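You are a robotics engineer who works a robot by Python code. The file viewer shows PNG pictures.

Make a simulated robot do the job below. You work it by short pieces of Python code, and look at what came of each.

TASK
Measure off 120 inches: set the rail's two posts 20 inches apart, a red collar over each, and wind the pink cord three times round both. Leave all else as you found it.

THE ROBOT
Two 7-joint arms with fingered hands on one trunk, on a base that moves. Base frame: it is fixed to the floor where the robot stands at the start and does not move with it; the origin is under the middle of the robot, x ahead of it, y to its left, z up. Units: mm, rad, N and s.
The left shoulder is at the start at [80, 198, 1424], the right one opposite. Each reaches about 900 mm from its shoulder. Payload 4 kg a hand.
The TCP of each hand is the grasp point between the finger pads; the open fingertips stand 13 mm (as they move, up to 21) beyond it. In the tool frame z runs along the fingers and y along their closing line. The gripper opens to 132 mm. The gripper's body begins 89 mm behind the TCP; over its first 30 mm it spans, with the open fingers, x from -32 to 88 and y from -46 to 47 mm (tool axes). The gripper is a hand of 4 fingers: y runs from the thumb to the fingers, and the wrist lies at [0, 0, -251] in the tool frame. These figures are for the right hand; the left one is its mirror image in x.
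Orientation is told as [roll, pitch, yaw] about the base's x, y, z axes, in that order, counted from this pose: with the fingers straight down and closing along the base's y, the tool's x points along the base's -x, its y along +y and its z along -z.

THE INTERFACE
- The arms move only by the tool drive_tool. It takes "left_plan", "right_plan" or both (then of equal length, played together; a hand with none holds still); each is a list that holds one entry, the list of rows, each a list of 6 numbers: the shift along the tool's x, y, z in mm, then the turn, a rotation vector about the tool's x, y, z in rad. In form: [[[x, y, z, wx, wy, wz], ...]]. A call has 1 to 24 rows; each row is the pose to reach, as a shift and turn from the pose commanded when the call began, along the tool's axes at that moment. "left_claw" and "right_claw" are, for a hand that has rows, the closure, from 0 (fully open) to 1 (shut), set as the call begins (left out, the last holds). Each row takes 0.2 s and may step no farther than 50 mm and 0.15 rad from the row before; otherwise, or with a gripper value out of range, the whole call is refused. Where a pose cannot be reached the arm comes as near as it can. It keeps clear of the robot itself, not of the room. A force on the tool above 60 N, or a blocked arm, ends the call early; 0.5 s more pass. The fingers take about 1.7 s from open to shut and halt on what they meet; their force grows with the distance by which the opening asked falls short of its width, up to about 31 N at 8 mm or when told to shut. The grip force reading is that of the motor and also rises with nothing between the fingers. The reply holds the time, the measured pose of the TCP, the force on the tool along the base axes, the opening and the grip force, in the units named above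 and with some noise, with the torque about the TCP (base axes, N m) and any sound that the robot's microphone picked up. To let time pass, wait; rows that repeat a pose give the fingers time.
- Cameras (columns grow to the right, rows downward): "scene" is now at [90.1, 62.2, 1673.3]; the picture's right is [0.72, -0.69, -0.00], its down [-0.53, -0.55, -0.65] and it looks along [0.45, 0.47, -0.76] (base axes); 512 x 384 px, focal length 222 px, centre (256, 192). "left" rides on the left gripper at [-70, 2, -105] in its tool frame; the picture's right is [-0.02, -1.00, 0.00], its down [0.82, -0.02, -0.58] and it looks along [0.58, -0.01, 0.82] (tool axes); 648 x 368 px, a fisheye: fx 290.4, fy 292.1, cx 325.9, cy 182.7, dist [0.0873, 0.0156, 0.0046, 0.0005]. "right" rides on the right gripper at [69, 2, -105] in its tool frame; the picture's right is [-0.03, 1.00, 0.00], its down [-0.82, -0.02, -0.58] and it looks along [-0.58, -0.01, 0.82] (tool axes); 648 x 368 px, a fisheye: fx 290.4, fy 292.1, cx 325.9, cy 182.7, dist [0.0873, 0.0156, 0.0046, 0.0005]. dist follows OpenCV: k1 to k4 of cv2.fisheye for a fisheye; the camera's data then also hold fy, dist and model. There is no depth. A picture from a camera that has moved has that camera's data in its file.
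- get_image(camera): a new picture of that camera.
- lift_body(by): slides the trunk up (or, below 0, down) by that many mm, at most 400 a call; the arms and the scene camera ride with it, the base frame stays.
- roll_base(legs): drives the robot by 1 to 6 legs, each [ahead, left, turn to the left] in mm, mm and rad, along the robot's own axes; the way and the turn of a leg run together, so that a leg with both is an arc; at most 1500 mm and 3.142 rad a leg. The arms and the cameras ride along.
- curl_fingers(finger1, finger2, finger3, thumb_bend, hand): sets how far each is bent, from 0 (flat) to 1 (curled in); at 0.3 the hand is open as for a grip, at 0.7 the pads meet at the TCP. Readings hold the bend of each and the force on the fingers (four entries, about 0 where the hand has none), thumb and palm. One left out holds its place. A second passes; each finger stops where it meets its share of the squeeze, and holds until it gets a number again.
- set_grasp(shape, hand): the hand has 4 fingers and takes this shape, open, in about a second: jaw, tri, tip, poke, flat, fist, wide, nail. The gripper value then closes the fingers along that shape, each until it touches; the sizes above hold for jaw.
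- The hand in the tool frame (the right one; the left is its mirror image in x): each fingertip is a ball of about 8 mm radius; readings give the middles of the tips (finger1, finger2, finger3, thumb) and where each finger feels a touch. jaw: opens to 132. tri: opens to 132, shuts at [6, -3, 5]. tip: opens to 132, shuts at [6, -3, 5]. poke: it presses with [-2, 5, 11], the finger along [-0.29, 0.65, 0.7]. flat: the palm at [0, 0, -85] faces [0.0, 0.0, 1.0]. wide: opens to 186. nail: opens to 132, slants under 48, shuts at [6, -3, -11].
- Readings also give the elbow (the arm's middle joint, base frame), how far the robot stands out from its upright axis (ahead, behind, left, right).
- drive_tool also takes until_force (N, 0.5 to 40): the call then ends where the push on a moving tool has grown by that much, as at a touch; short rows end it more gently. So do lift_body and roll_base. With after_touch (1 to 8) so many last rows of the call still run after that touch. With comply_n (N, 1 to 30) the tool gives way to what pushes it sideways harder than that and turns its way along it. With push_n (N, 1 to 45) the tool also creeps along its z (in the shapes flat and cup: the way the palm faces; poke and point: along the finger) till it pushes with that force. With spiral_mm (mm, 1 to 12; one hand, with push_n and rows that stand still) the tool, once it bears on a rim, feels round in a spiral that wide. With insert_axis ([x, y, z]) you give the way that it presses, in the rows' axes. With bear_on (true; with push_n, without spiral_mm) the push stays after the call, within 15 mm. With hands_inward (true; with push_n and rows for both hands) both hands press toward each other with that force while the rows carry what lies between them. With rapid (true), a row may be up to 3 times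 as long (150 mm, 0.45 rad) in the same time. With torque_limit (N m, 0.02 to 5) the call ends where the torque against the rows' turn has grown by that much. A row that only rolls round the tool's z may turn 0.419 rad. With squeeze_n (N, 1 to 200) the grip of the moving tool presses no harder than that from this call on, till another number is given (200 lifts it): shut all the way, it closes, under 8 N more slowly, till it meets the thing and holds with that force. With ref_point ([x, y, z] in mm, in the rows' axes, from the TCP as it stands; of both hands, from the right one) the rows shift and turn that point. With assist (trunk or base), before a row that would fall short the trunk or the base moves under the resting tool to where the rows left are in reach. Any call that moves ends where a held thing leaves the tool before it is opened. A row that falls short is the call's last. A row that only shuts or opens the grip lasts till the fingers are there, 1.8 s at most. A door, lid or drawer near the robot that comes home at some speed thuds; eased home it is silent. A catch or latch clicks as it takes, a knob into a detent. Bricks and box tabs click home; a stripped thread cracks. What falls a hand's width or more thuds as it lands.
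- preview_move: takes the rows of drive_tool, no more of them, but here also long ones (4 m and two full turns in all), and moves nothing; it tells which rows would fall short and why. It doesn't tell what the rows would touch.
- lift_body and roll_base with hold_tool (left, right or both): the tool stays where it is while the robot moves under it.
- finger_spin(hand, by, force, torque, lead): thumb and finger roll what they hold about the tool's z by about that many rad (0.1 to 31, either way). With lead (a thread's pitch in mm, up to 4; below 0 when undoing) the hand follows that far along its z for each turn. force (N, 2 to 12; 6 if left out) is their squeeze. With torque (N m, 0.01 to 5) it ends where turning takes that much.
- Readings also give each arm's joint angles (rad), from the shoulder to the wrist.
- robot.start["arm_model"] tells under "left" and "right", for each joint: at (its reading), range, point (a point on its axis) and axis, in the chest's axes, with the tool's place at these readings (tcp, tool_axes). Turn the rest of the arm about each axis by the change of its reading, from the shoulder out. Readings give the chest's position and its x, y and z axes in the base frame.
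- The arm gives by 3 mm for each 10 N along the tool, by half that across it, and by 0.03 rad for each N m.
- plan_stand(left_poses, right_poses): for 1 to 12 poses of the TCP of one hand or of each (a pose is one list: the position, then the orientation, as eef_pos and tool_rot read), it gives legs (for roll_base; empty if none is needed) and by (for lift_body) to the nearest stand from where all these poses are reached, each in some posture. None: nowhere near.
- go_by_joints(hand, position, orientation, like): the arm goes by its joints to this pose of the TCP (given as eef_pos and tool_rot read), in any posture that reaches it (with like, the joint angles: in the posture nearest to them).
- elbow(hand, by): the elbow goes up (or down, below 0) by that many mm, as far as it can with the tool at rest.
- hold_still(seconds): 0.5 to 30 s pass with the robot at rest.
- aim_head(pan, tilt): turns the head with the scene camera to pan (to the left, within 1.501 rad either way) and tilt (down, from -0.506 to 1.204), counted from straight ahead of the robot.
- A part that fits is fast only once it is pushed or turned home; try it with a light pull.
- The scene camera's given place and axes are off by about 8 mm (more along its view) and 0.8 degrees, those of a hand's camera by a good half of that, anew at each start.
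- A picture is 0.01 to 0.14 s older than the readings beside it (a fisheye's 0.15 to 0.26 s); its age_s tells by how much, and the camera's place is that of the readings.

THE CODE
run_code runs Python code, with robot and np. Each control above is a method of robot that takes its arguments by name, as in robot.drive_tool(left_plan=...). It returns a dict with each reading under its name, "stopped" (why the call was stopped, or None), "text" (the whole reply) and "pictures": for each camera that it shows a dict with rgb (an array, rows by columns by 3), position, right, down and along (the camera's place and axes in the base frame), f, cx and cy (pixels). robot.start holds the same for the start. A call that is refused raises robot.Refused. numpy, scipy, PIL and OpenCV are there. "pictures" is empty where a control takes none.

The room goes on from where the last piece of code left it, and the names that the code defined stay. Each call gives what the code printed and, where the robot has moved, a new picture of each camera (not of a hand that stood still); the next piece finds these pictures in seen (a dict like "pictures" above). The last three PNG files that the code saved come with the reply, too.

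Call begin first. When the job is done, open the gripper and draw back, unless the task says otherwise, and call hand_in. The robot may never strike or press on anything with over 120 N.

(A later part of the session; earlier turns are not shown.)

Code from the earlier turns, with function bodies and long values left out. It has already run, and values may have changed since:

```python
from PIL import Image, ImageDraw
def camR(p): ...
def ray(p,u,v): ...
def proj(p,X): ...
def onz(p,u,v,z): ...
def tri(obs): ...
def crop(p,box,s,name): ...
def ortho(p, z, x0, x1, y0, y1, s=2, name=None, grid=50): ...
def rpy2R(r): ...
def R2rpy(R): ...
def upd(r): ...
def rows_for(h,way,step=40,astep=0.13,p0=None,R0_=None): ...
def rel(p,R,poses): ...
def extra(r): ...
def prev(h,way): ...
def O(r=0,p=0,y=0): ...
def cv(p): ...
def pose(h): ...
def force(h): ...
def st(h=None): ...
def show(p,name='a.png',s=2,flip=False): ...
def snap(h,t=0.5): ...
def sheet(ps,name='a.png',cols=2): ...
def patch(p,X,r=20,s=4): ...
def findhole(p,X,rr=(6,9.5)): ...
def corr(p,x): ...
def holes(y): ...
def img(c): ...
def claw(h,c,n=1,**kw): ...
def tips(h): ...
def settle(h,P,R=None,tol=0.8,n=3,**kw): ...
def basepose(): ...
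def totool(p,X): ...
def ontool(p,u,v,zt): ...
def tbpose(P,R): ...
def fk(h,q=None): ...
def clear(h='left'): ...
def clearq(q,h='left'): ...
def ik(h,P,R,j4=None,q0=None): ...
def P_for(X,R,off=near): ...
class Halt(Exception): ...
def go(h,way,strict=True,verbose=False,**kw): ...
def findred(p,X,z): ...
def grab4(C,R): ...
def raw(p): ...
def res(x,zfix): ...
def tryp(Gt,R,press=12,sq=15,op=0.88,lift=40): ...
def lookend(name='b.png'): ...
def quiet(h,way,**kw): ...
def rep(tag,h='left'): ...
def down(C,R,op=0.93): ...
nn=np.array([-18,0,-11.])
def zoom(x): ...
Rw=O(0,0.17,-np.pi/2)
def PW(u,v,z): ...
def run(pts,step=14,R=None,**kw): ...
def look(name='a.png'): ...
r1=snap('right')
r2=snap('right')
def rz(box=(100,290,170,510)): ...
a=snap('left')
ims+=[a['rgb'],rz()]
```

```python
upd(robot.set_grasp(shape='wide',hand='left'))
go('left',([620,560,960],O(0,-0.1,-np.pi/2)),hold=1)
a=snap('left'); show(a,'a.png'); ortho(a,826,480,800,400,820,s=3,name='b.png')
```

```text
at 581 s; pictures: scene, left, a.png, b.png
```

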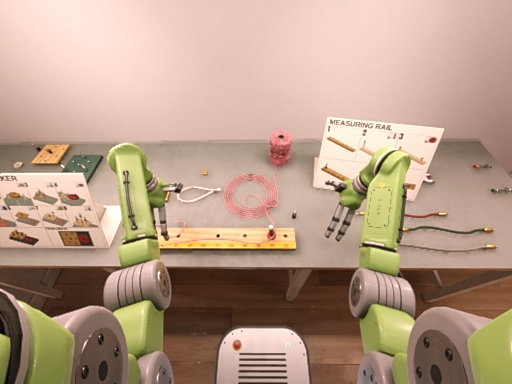

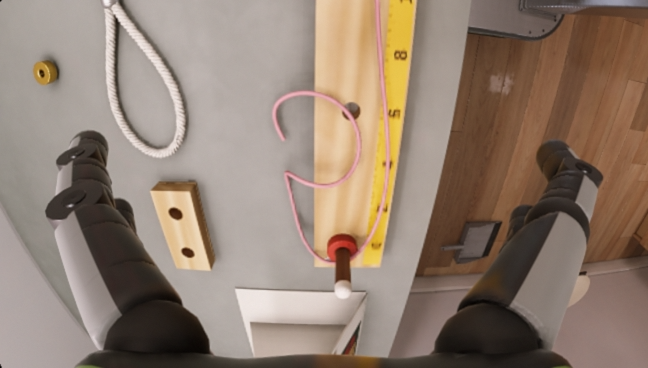

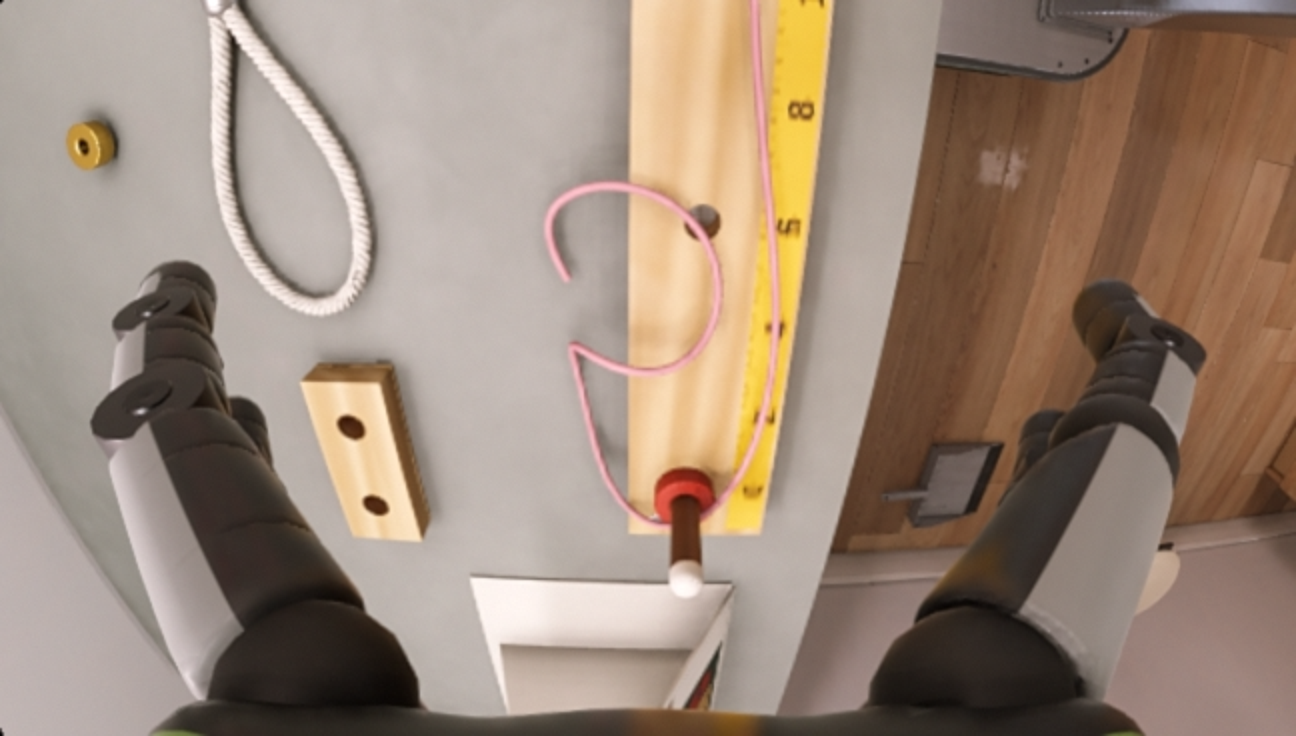

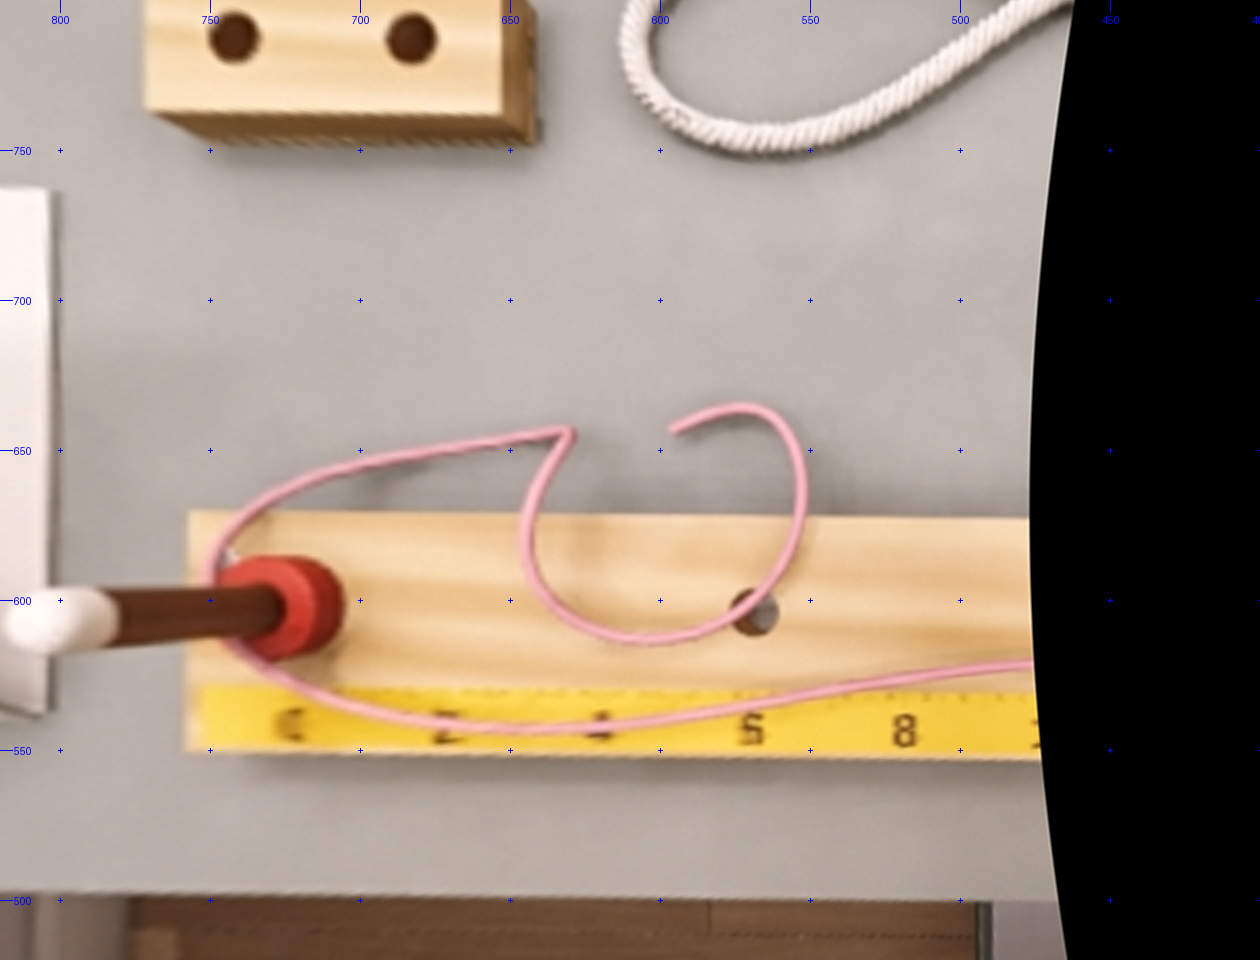

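```python
a1=a
go('left',([680,580,920],O(0,0.35,-0.4)),hold=1)
a2=snap('left'); show(a2,'a.png')
```

```text
at 585 s; pictures: scene, left, a.png
```

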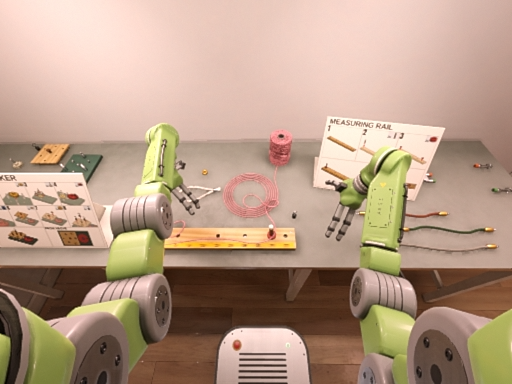

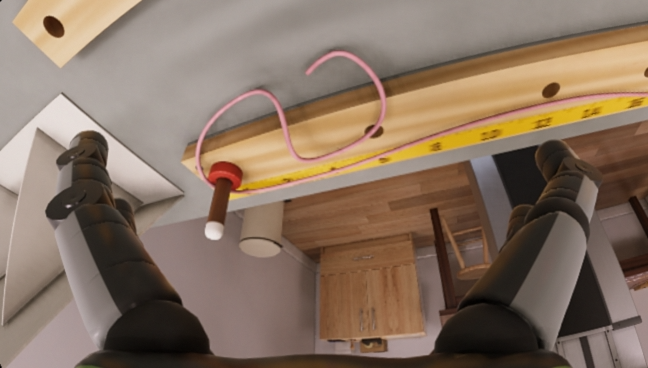

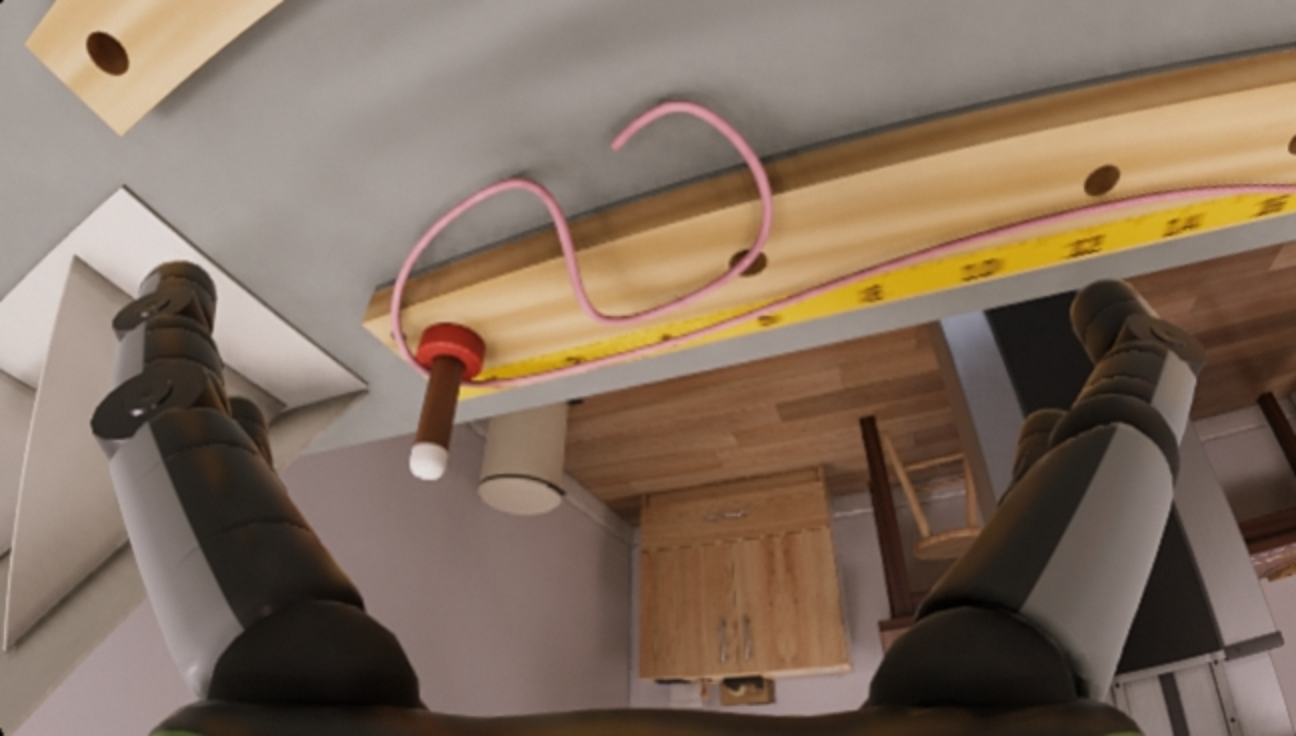

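```python
from scipy.interpolate import splprep,splev
def spl(pts,n=400):
    pts=np.array(pts,float)/2; tck,_=splprep(pts.T,s=0,k=min(3,len(pts)-1)); return np.array(splev(np.linspace(0,1,n),tck)).T
def match(p1,c1,p2,c2,zr=(795,900)):
    C=spl(c2); out=[]
    for u,v in c1:
        zs=np.arange(*zr,0.5); X=np.array([onz(p1,u/2,v/2,z) for z in zs]); uv=proj(p2,X)
        d=np.linalg.norm(uv[:,None]-C[None],axis=2); m=d.min(1)
        idx=[i for i in range(1,len(zs)-1) if m[i]<=m[i-1] and m[i]<m[i+1] and m[i]<2.5]
        print((u,v),[(X[i].round(1).tolist(),int(d[i].argmin())) for i in idx])
print(tri([(a1,568/2,280/2),(a2,614/2,148/2)]))
match(a1,[(555,250),(549,222),(560,200),(585,188),(615,186),(650,192),(690,215),(712,260),(716,300),(700,350),(650,372),(600,358),(573,347)],a2,[(614,148),(635,128),(660,110),(685,106),(715,118),(745,150),(765,195),(762,240),(735,272),(680,302),(620,320),(590,310),(572,265),(555,210),(520,184)])
```

```text
(array([658.491, 602.417, 810.064]), [array([-0. , -0.5]), array([-0.5,  0.3])])
(555, 250) [([664.3, 588.1, 808.5], 25), ([651.7, 563.4, 883.0], 197)]
(549, 222) [([666.4, 574.0, 809.0], 50), ([654.3, 554.9, 877.5], 173)]
(560, 200) [([660.1, 562.6, 812.5], 75), ([659.9, 562.4, 813.5], 76), ([652.5, 550.9, 861.5], 149)]
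(585, 188) [([648.7, 557.9, 809.0], 92), ([648.4, 557.1, 812.5], 96), ([648.2, 556.9, 813.5], 97), ([648.1, 556.6, 815.0], 99), ([648.0, 556.3, 816.0], 100), ([647.8, 556.0, 817.5], 102), ([647.7, 555.8, 818.5], 103), ([647.5, 555.5, 820.0], 105), ([647.2, 554.9, 822.5], 108), ([647.1, 554.6, 824.0], 110), ([646.9, 554.3, 825.5], 112), ([646.7, 553.9, 827.0], 114), ([646.6, 553.6, 828.5], 116), ([646.4, 553.3, 830.0], 118), ([646.2, 552.8, 832.0], 121), ([646.0, 552.5, 833.5], 123), ([645.9, 552.2, 835.0], 125), ([645.7, 551.9, 836.5], 127), ([645.5, 551.5, 838.0], 129), ([645.4, 551.2, 839.5], 131), ([645.2, 550.9, 841.0], 133)]
(615, 186) [([633.6, 552.1, 831.5], 139), ([633.5, 551.9, 832.5], 140)]
(650, 192) [([618.8, 554.9, 830.0], 157)]
(690, 215) [([601.3, 565.1, 828.5], 182)]
(712, 260) [([590.7, 585.3, 829.0], 214)]
(716, 300) [([588.0, 603.6, 831.5], 241)]
(700, 350) [([594.9, 625.2, 839.5], 277)]
(650, 372) [([617.9, 634.0, 845.0], 308), ([617.9, 633.4, 846.0], 307), ([617.9, 632.5, 847.5], 305)]
(600, 358) [([640.4, 625.5, 847.5], 332), ([637.8, 609.8, 876.0], 286)]
(573, 347) [([656.8, 636.2, 817.0], 389), ([656.7, 635.7, 818.0], 388), ([653.0, 622.5, 843.0], 354), ([652.9, 622.0, 844.0], 353), ([646.8, 599.8, 886.0], 276)]
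at 585 s; pictures: none, as the robot has not moved
```

```python
go('left',([640,560,940],O(0,0.1,-1.6)))
upd(robot.set_grasp(shape='nail',hand='left'))
Rn2=O(0,0.12,-3.66)
claw('left',0.88,n=3,squeeze_n=5)
go('left',(P_for((612,558,880),Rn2,nn),Rn2),step=20,hold=1)
go('left',(P_for((612,558,846),Rn2,nn),Rn2),step=10,hold=2); rep('pre'); print(tips('left')[[0,3]].mean(0))
b0=snap('left'); show(b0,'a.png'); ortho(b0,828.2,570,670,510,610,s=8,name='b.png',grid=10)
```

```text
pre tipz [846.2 846.4] y [ 15.6 -16.8] F [-0.9  1.  -0.5] ff [0.0, 0.0, 0.0, 0.0, 0.0, 0.0] gf 0.0 w 15.3
[612.542 560.215 846.301]
at 597 s; pictures: scene, left, a.png, b.png
```

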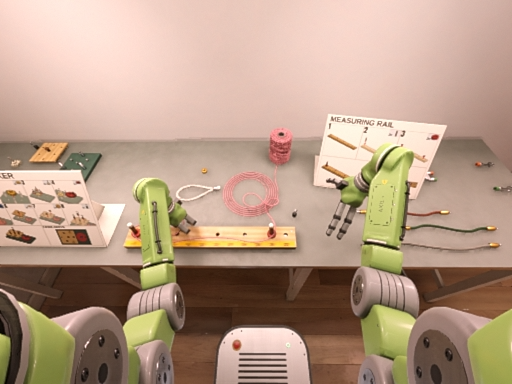

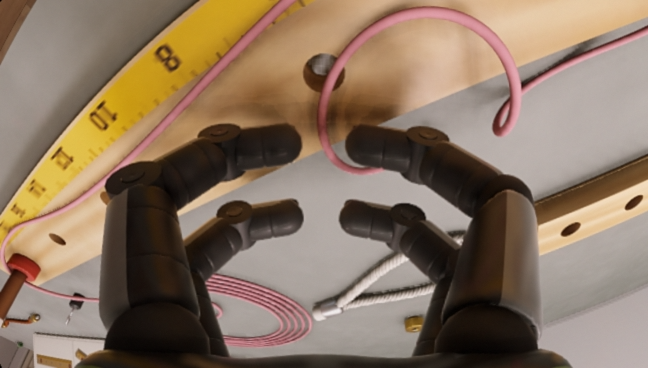

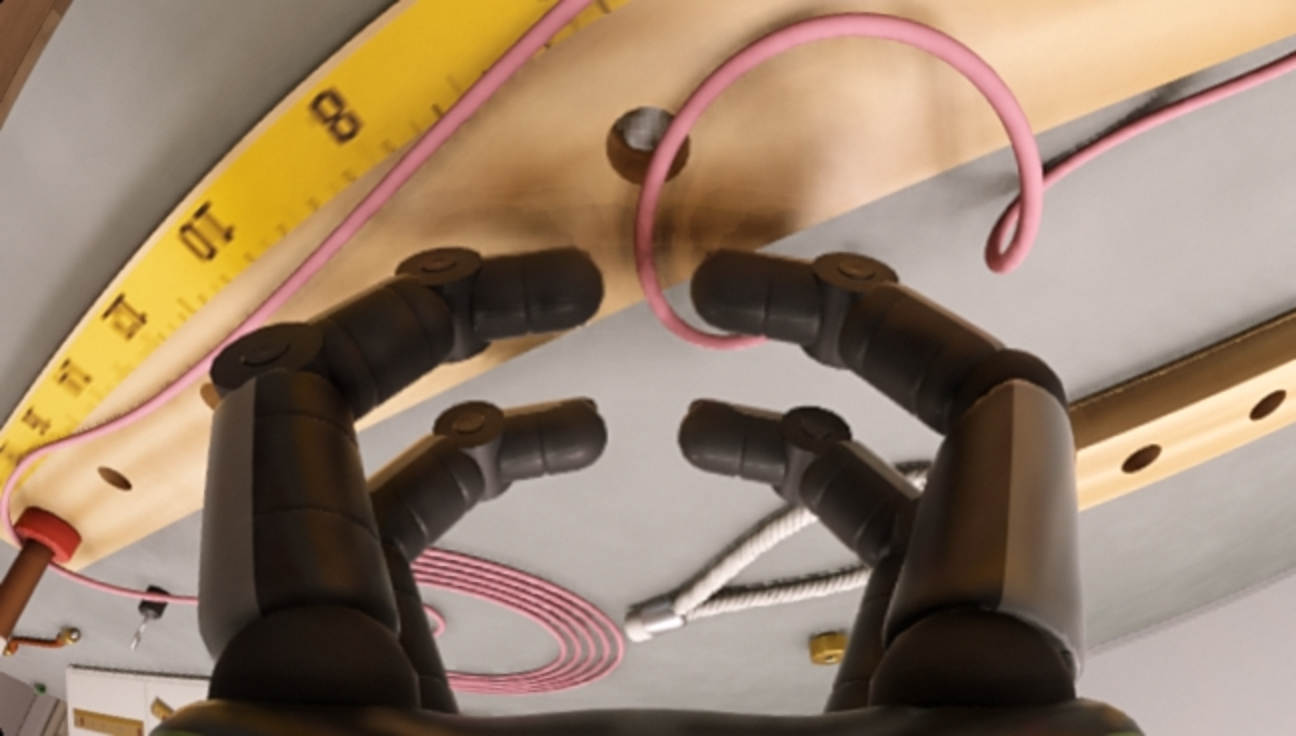

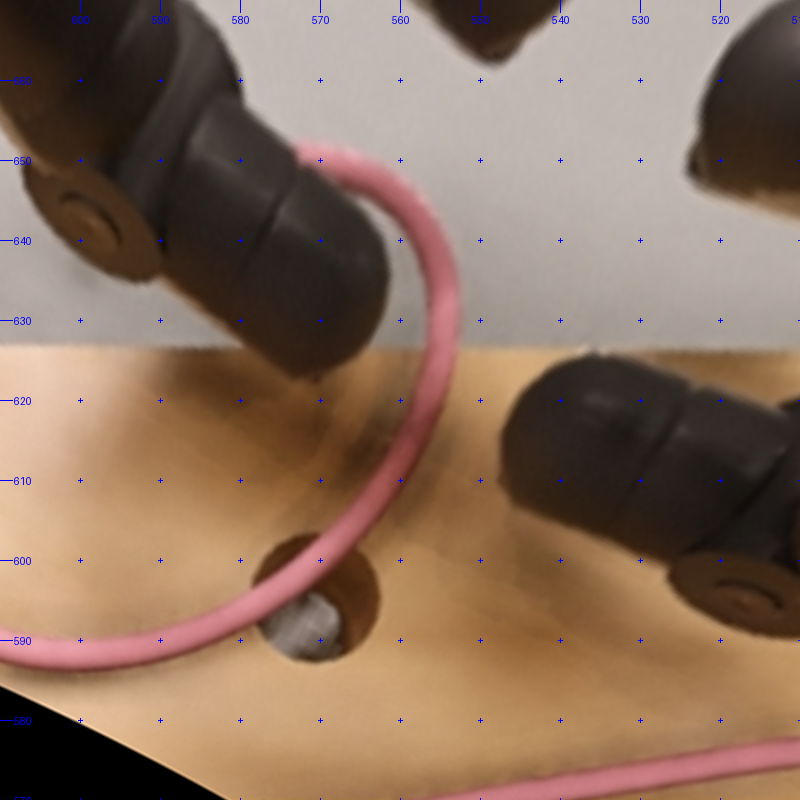

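```python
def nailpick(C,R,zs,op=0.88,lift=25):
    quiet('left',(P_for((C[0],C[1],zs+1),R,nn),R),step=1.5,until_force=3); rep('down')
    claw('left',op,n=4,push_n=3); rep('press')
    b1=snap('left')
    claw('left',1.0,n=4,push_n=3,squeeze_n=5); rep('shut')
    claw('left',1.0,n=2); 
    b2=snap('left')
    p,_=pose('left'); quiet('left',(p+[0,0,10],None),step=3); claw('left',1.0,n=3,squeeze_n=25); rep('up'); b3=snap('left')
    quiet('left',(pose('left')[0]+[0,0,lift],None),step=5); rep('up'); b4=snap('left')
    sheet([b1,b2,b3,b4])
nailpick((612,560),Rn2,826.3)
```

```text
down tipz [835.1 835.2] y [ 15.6 -16.8] F [-0.2 -0.6  0.3] ff [0.5, 0.1, 0.0, 0.1, 0.3, 0.0] gf 0.1 w 15.5
press tipz [834.7 835.3] y [ 15.6 -15.9] F [-0.9 -0.7  2.2] ff [1.4, 0.1, 0.0, 0.1, 0.8, 0.1] gf 0.1 w 16.2
shut tipz [833.5 834.4] y [ 6.8 -7. ] F [-0.2 -0.3  4.3] ff [2.6, 0.1, 0.0, 0.0, 2.2, 0.0] gf 4.9 w 0.0
up tipz [841.9 841.8] y [ 6.1 -7.7] F [-0.6 -0.2 -0.7] ff [0.0, 0.0, 0.0, 0.0, 0.1, 0.0] gf 11.0 w 0.0
up tipz [865.6 865.5] y [ 6.1 -7.7] F [0.4 0.1 0.5] ff [0.1, 0.0, 0.1, 0.0, 0.0, 0.1] gf 11.2 w 0.0
at 608 s; pictures: scene, left, a.png
```

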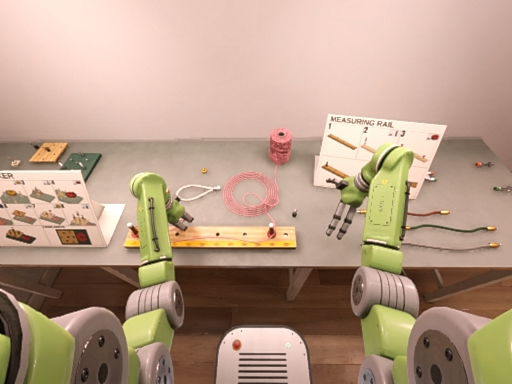

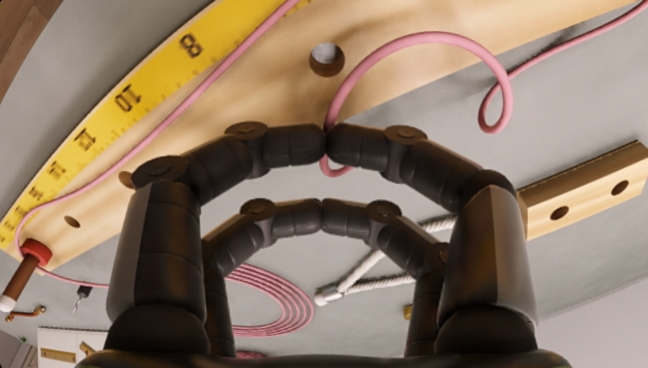

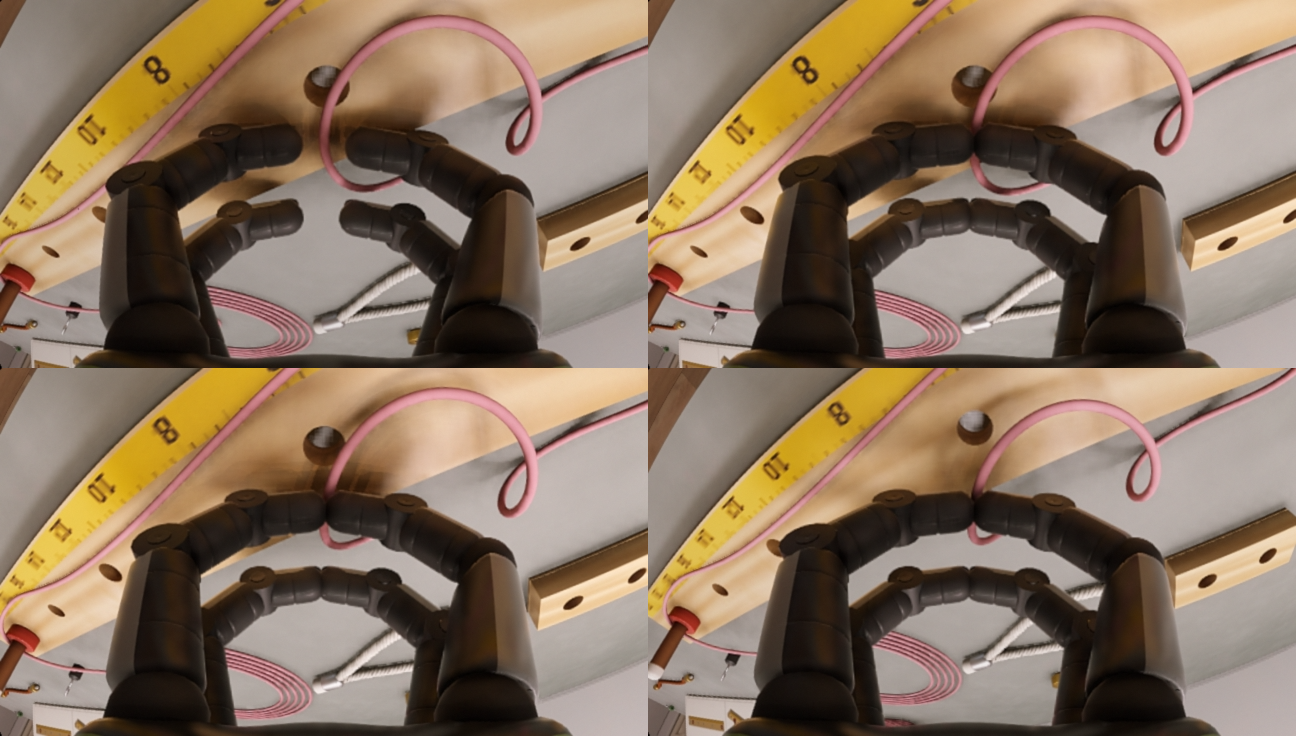

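```python
go('right',([640,-20,960],O(0,-0.35,1.4)))
run([(620,430,868)],R=O(0,0.12,-3.66))
ims=[snap('left')['rgb'],rz()]
run([(630,340,870)],R=Rw)
ims+=[snap('left')['rgb'],rz()]
sheet(ims)
```

```text
right T pos [637.5 -23.7 959.1] rot [-0.004 -0.349  1.401] F [-0.1 -0.7  0.1] w 186.5 gf 0.0 ff [0.0, 0.0, 0.0, 0.0, 0.0, 0.0]
  err 4.6 mm 0.004 rad ["right joints allow a turn about the tool's z of: [4.189, -2.094]", 'stops so far: 2']
at [622. 432. 867.] F [ 0.3 -0.6  0.2] T [-0.03, 0.03, -0.01] wall 15s None []
at [628. 340. 867.] F [ 0.8 -0.4  0.2] T [0.03, 0.02, 0.0] wall 46s None []
at 619 s; pictures: scene, right, left, a.png
```

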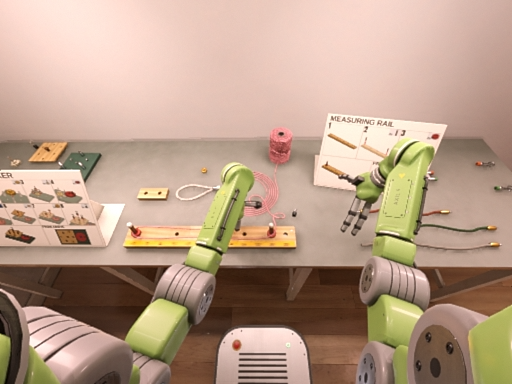

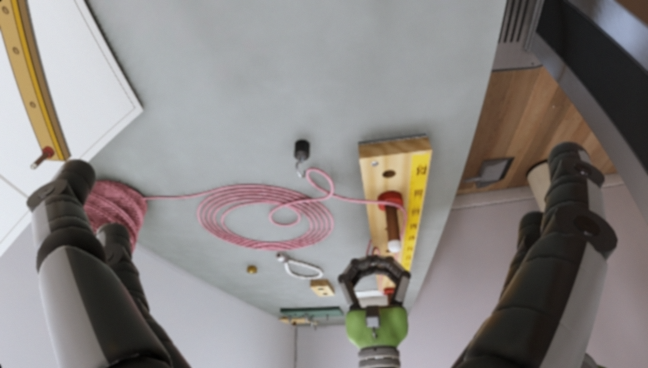

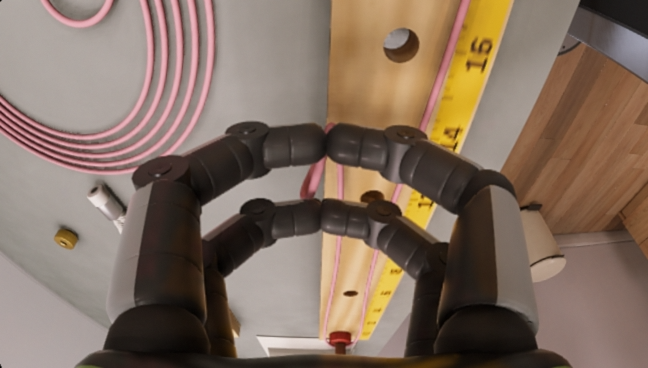

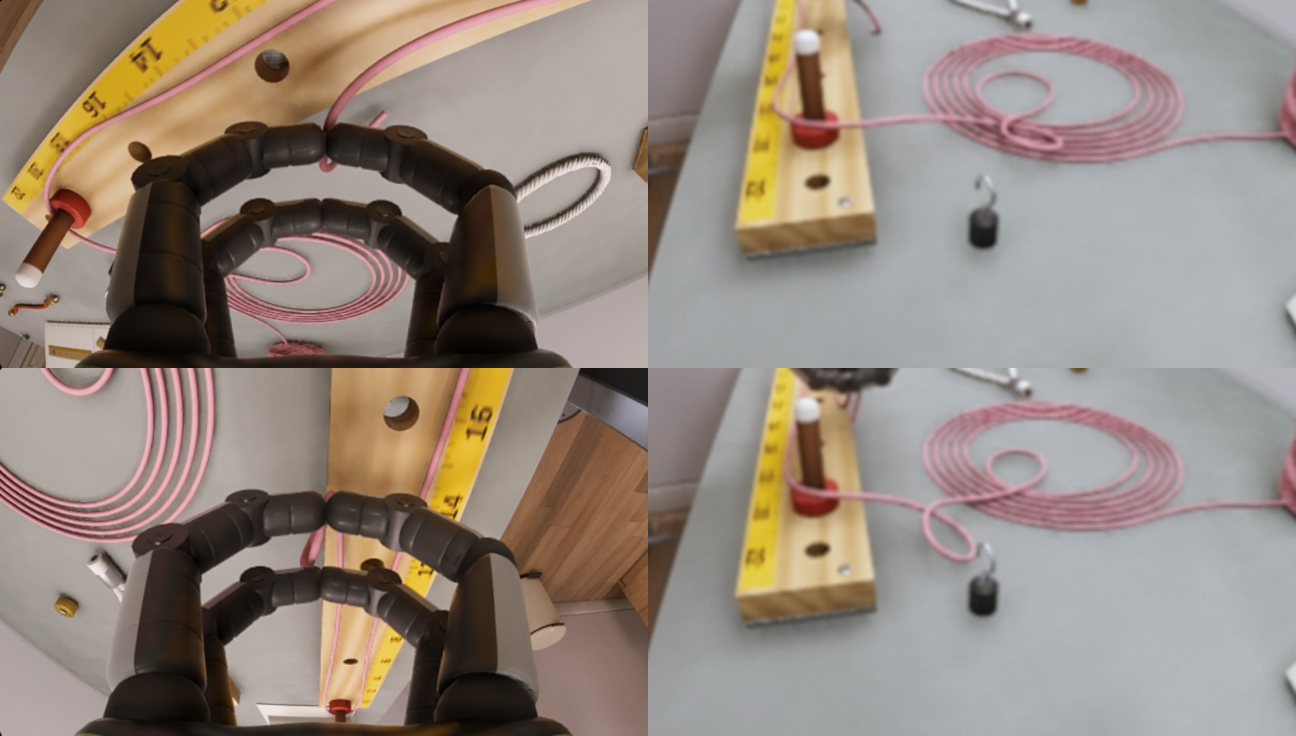

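```python
def rfull(): return img('right')['rgb'][::-1,::-1]
ims=[]
for x in [(668,290,876),(668,235,876),(668,180,876)]:
    run([x],step=12); ims+=[snap('left')['rgb'],rz((40,260,140,530))]
sheet(ims)
```

```text
at [667. 293. 875.] F [-0.1 -0.5 -0.4] T [0.01, -0.01, -0.02] wall 14s None []
at [667. 235. 875.] F [ 1.2 -0.3  0.6] T [0.05, -0.04, -0.01] wall 13s None []
at [666. 178. 873.] F [0.4 0.  0.8] T [-0.02, -0.02, -0.02] wall 11s None []
at 627 s; pictures: scene, left, a.png
```

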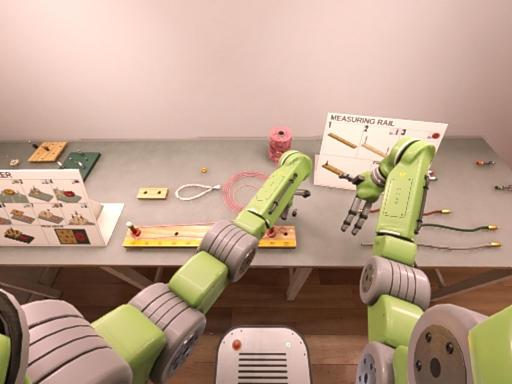

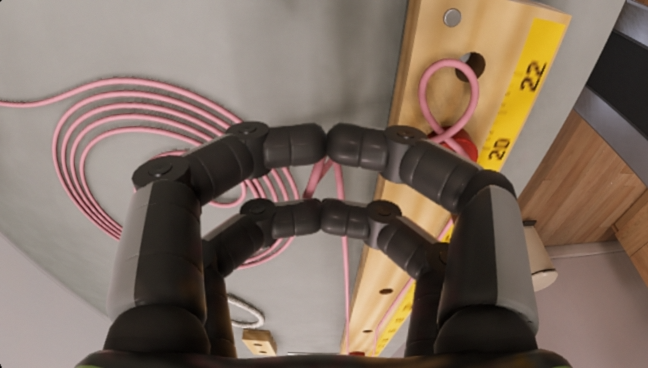

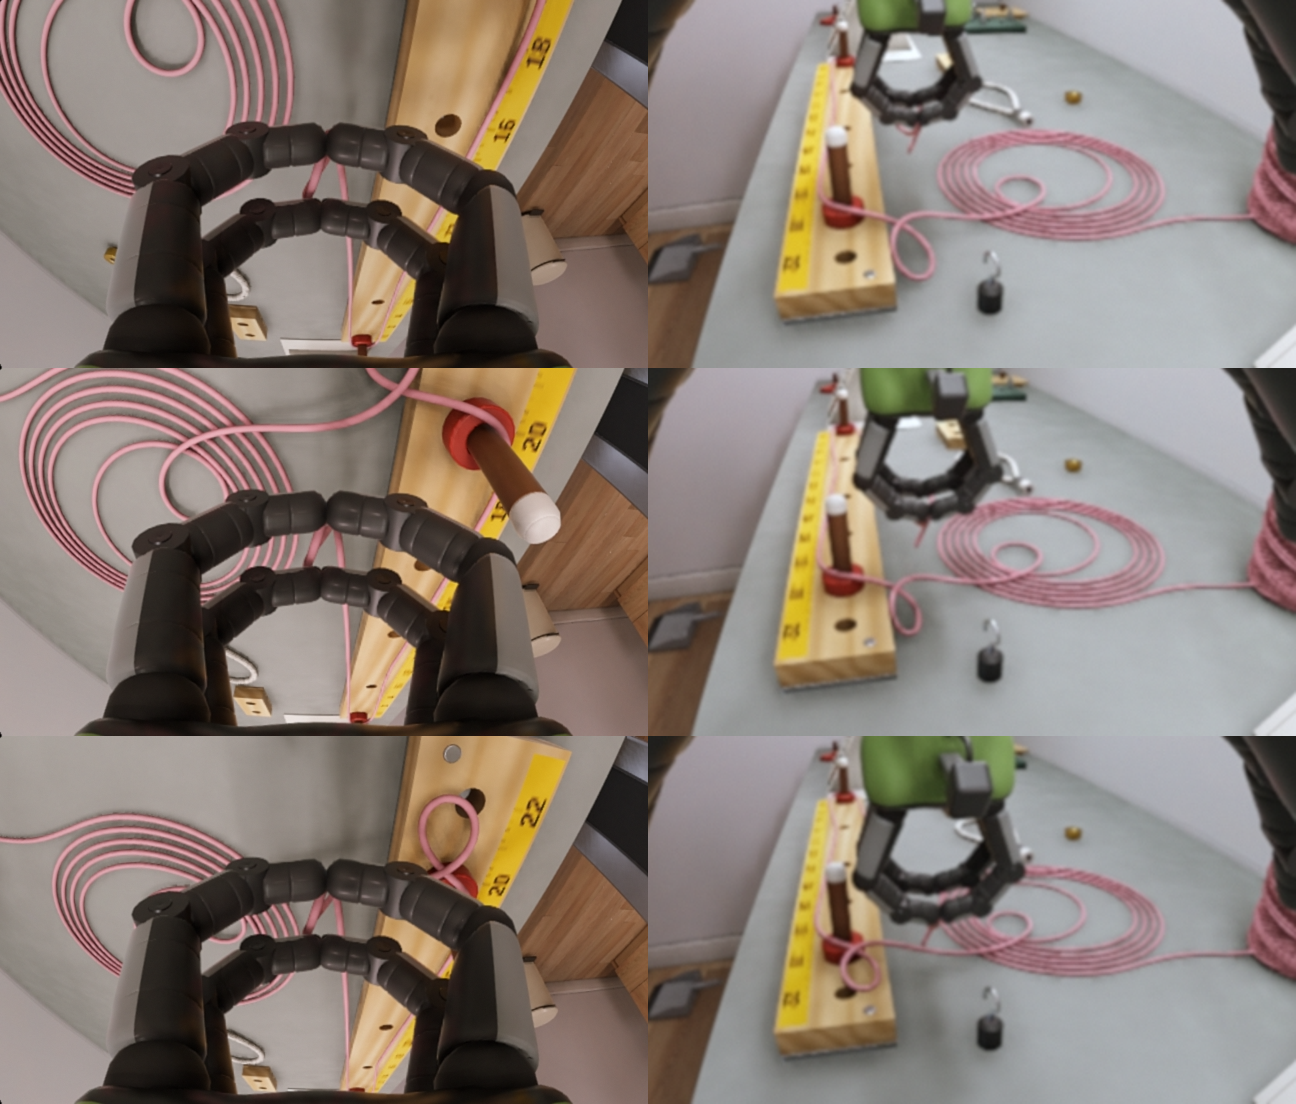

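```python
go('right',([560,-170,960],O(0,-0.45,1.3)))
ims=[]
for x in [(655,145,876),(635,120,876),(630,85,876)]:
    run([x],step=10); ims+=[snap('left')['rgb'],rz((90,250,190,470))]
sheet(ims)
```

```text
at [655. 145. 875.] F [-0.5 -0.5 -0.1] T [0.02, 0.0, 0.02] wall 9s None []
at [633. 118. 873.] F [-0.2  0.6  0.8] T [0.03, -0.01, -0.01] wall 10s None []
at [630.  83. 877.] F [ 0.6  0.1 -0.5] T [0.01, -0.03, -0.01] wall 9s None []
at 635 s; pictures: scene, right, left, a.png
```

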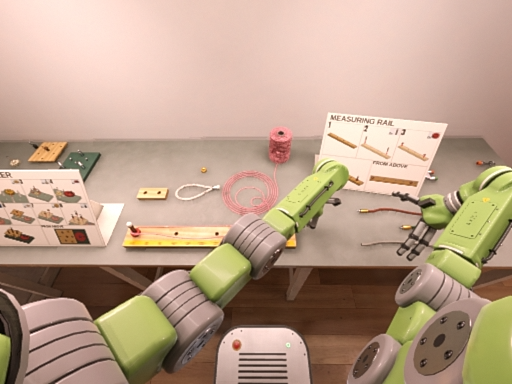

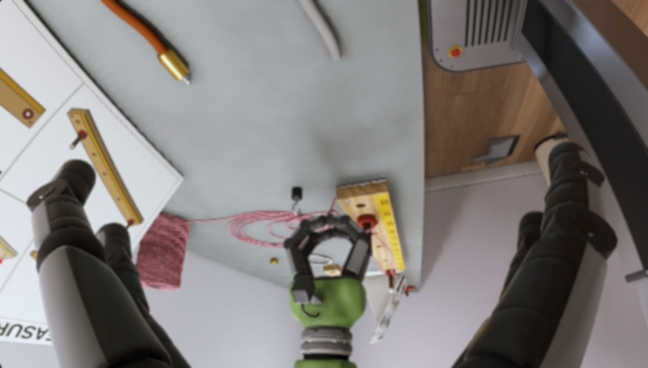

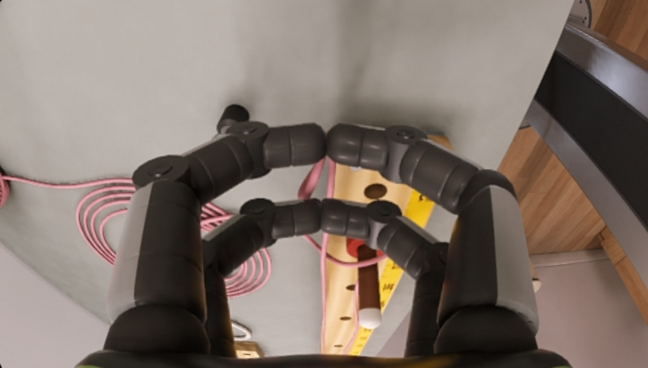

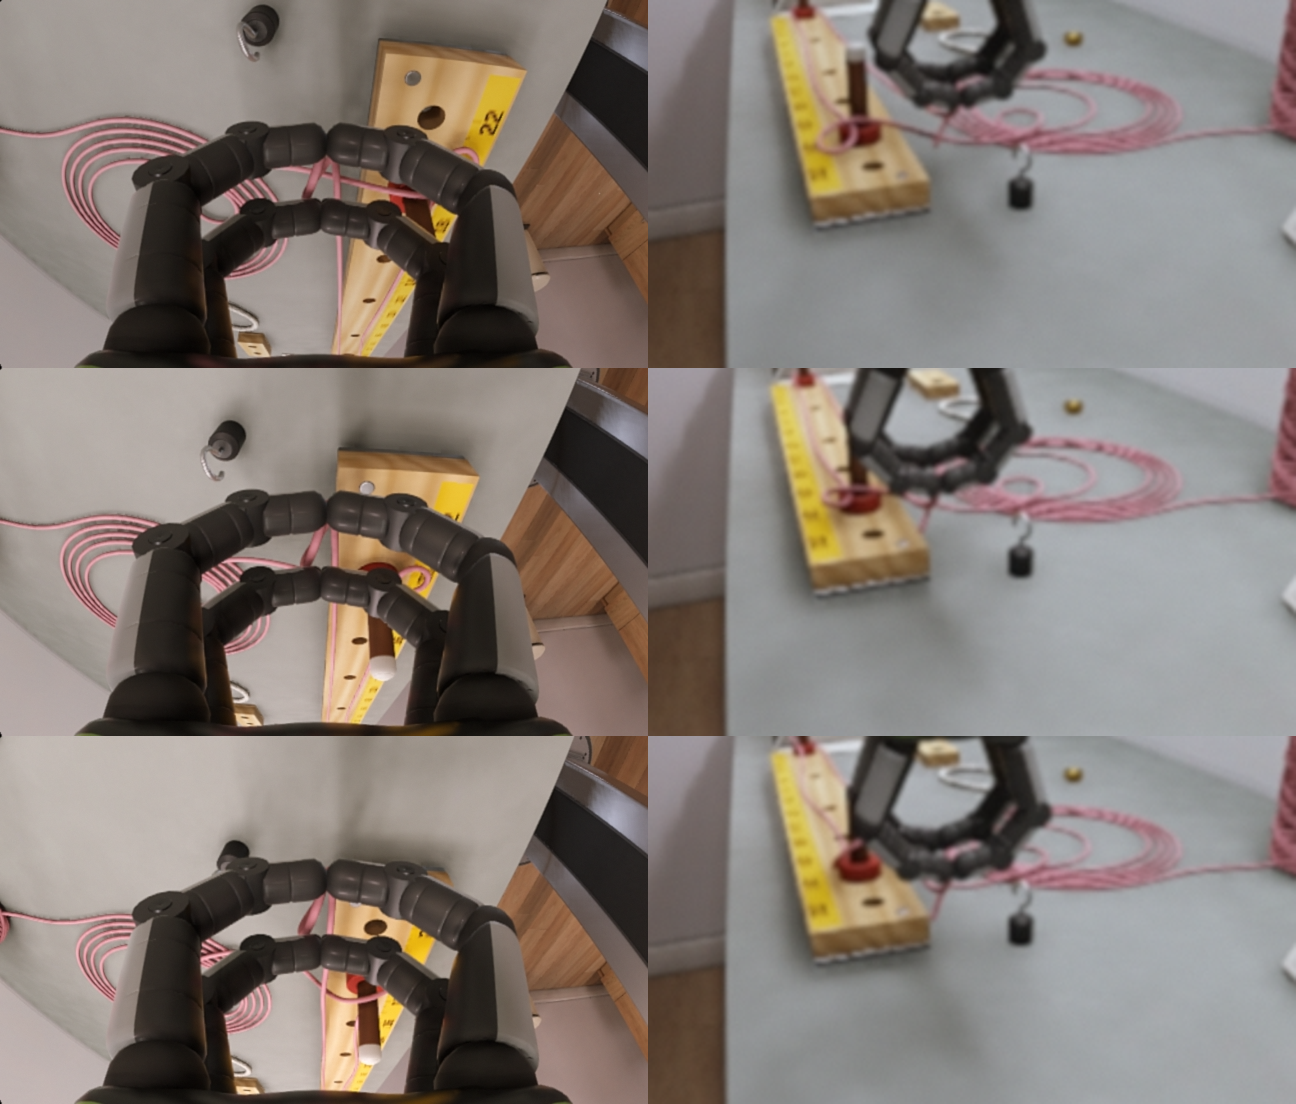

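```python
ims=[]
for seg in [[(570,85,877),(520,115,876)],[(495,170,874),(490,230,872),(505,290,870),(545,360,868)]]:
    run(seg,step=12); ims+=[snap('left')['rgb'],rz((90,250,190,470))]
go('right',([620,-20,950],O(0,-0.35,1.4)))
run([(560,470,868)],step=12); ims+=[snap('left')['rgb'],rz((70,270,160,510))]
sheet(ims)
```

```text
at [520. 117. 875.] F [-0.8  0.6 -0.4] T [0.01, 0.01, 0.01] wall 13s None []
at [545. 358. 866.] F [-0.7 -0.7 -0.6] T [0.0, 0.01, 0.05] wall 31s None []
right T pos [622.5 -18.6 953. ] rot [ 0.002 -0.349  1.402] F [-0.2 -0.1 -0.3] w 186.5 gf 0.0 ff [0.0, 0.0, 0.1, 0.0, 0.0, 0.0]
  err 4.2 mm 0.003 rad ["right joints allow a turn about the tool's z of: [4.189, -1.92]", 'stops so far: 2']
at [560. 471. 867.] F [-0.4 -0.1 -0.3] T [0.0, -0.01, -0.01] wall 18s None []
at 649 s; pictures: scene, right, left, a.png
```

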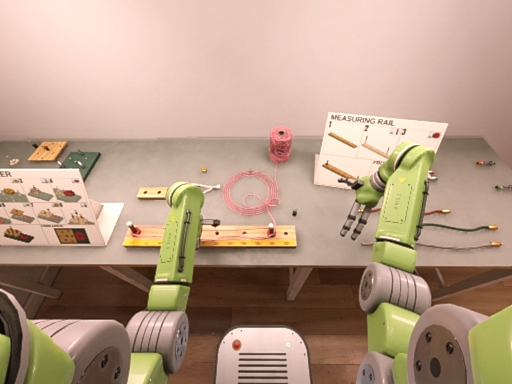

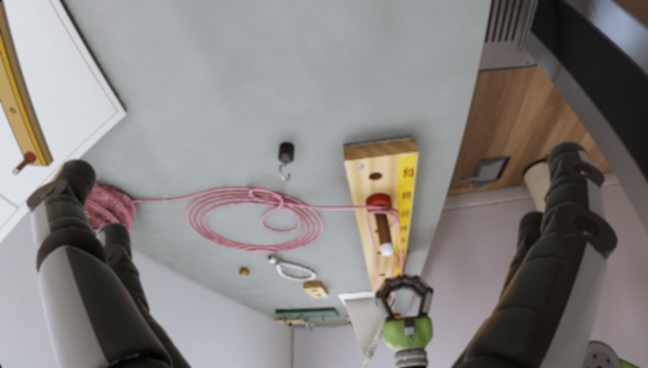

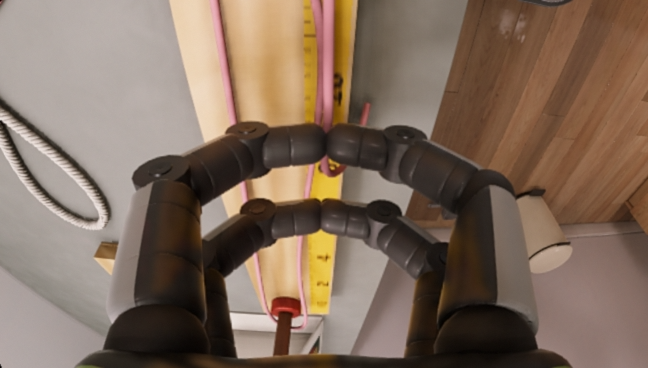

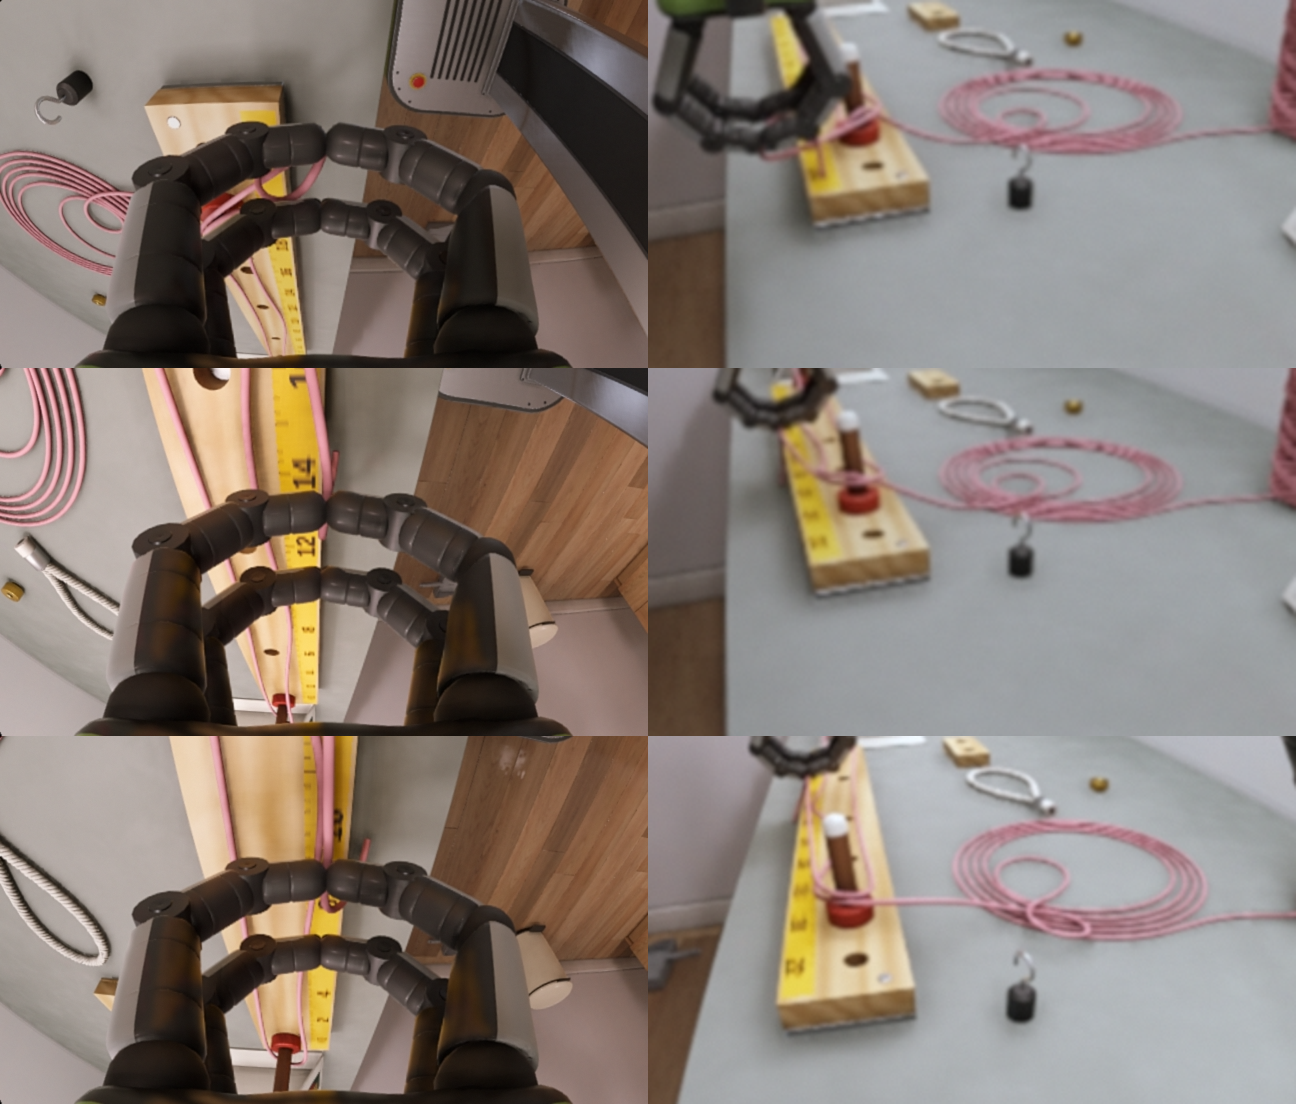

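```python
ims=[]
for seg in [[(555,600,870),(520,655,872),(518,742,872)],[(533,757,872),(660,757,872),(676,742,872)],[(676,670,872),(640,600,872)]]:
    run(seg,step=12); ims+=[snap('left')['rgb'],rz((70,270,160,510))]
sheet(ims)
```

```text
at [516. 740. 869.] F [ 0.1 -0.2  0.2] T [0.02, 0.01, 0.04] wall 38s None []
at [676. 742. 869.] F [-0.  -0.1  0.3] T [-0.01, -0.03, -0.04] wall 22s None []
at [639. 599. 872.] F [-0.2  0.5  0.7] T [-0.02, 0.01, 0.03] wall 19s None []
at 665 s; pictures: scene, left, a.png
```

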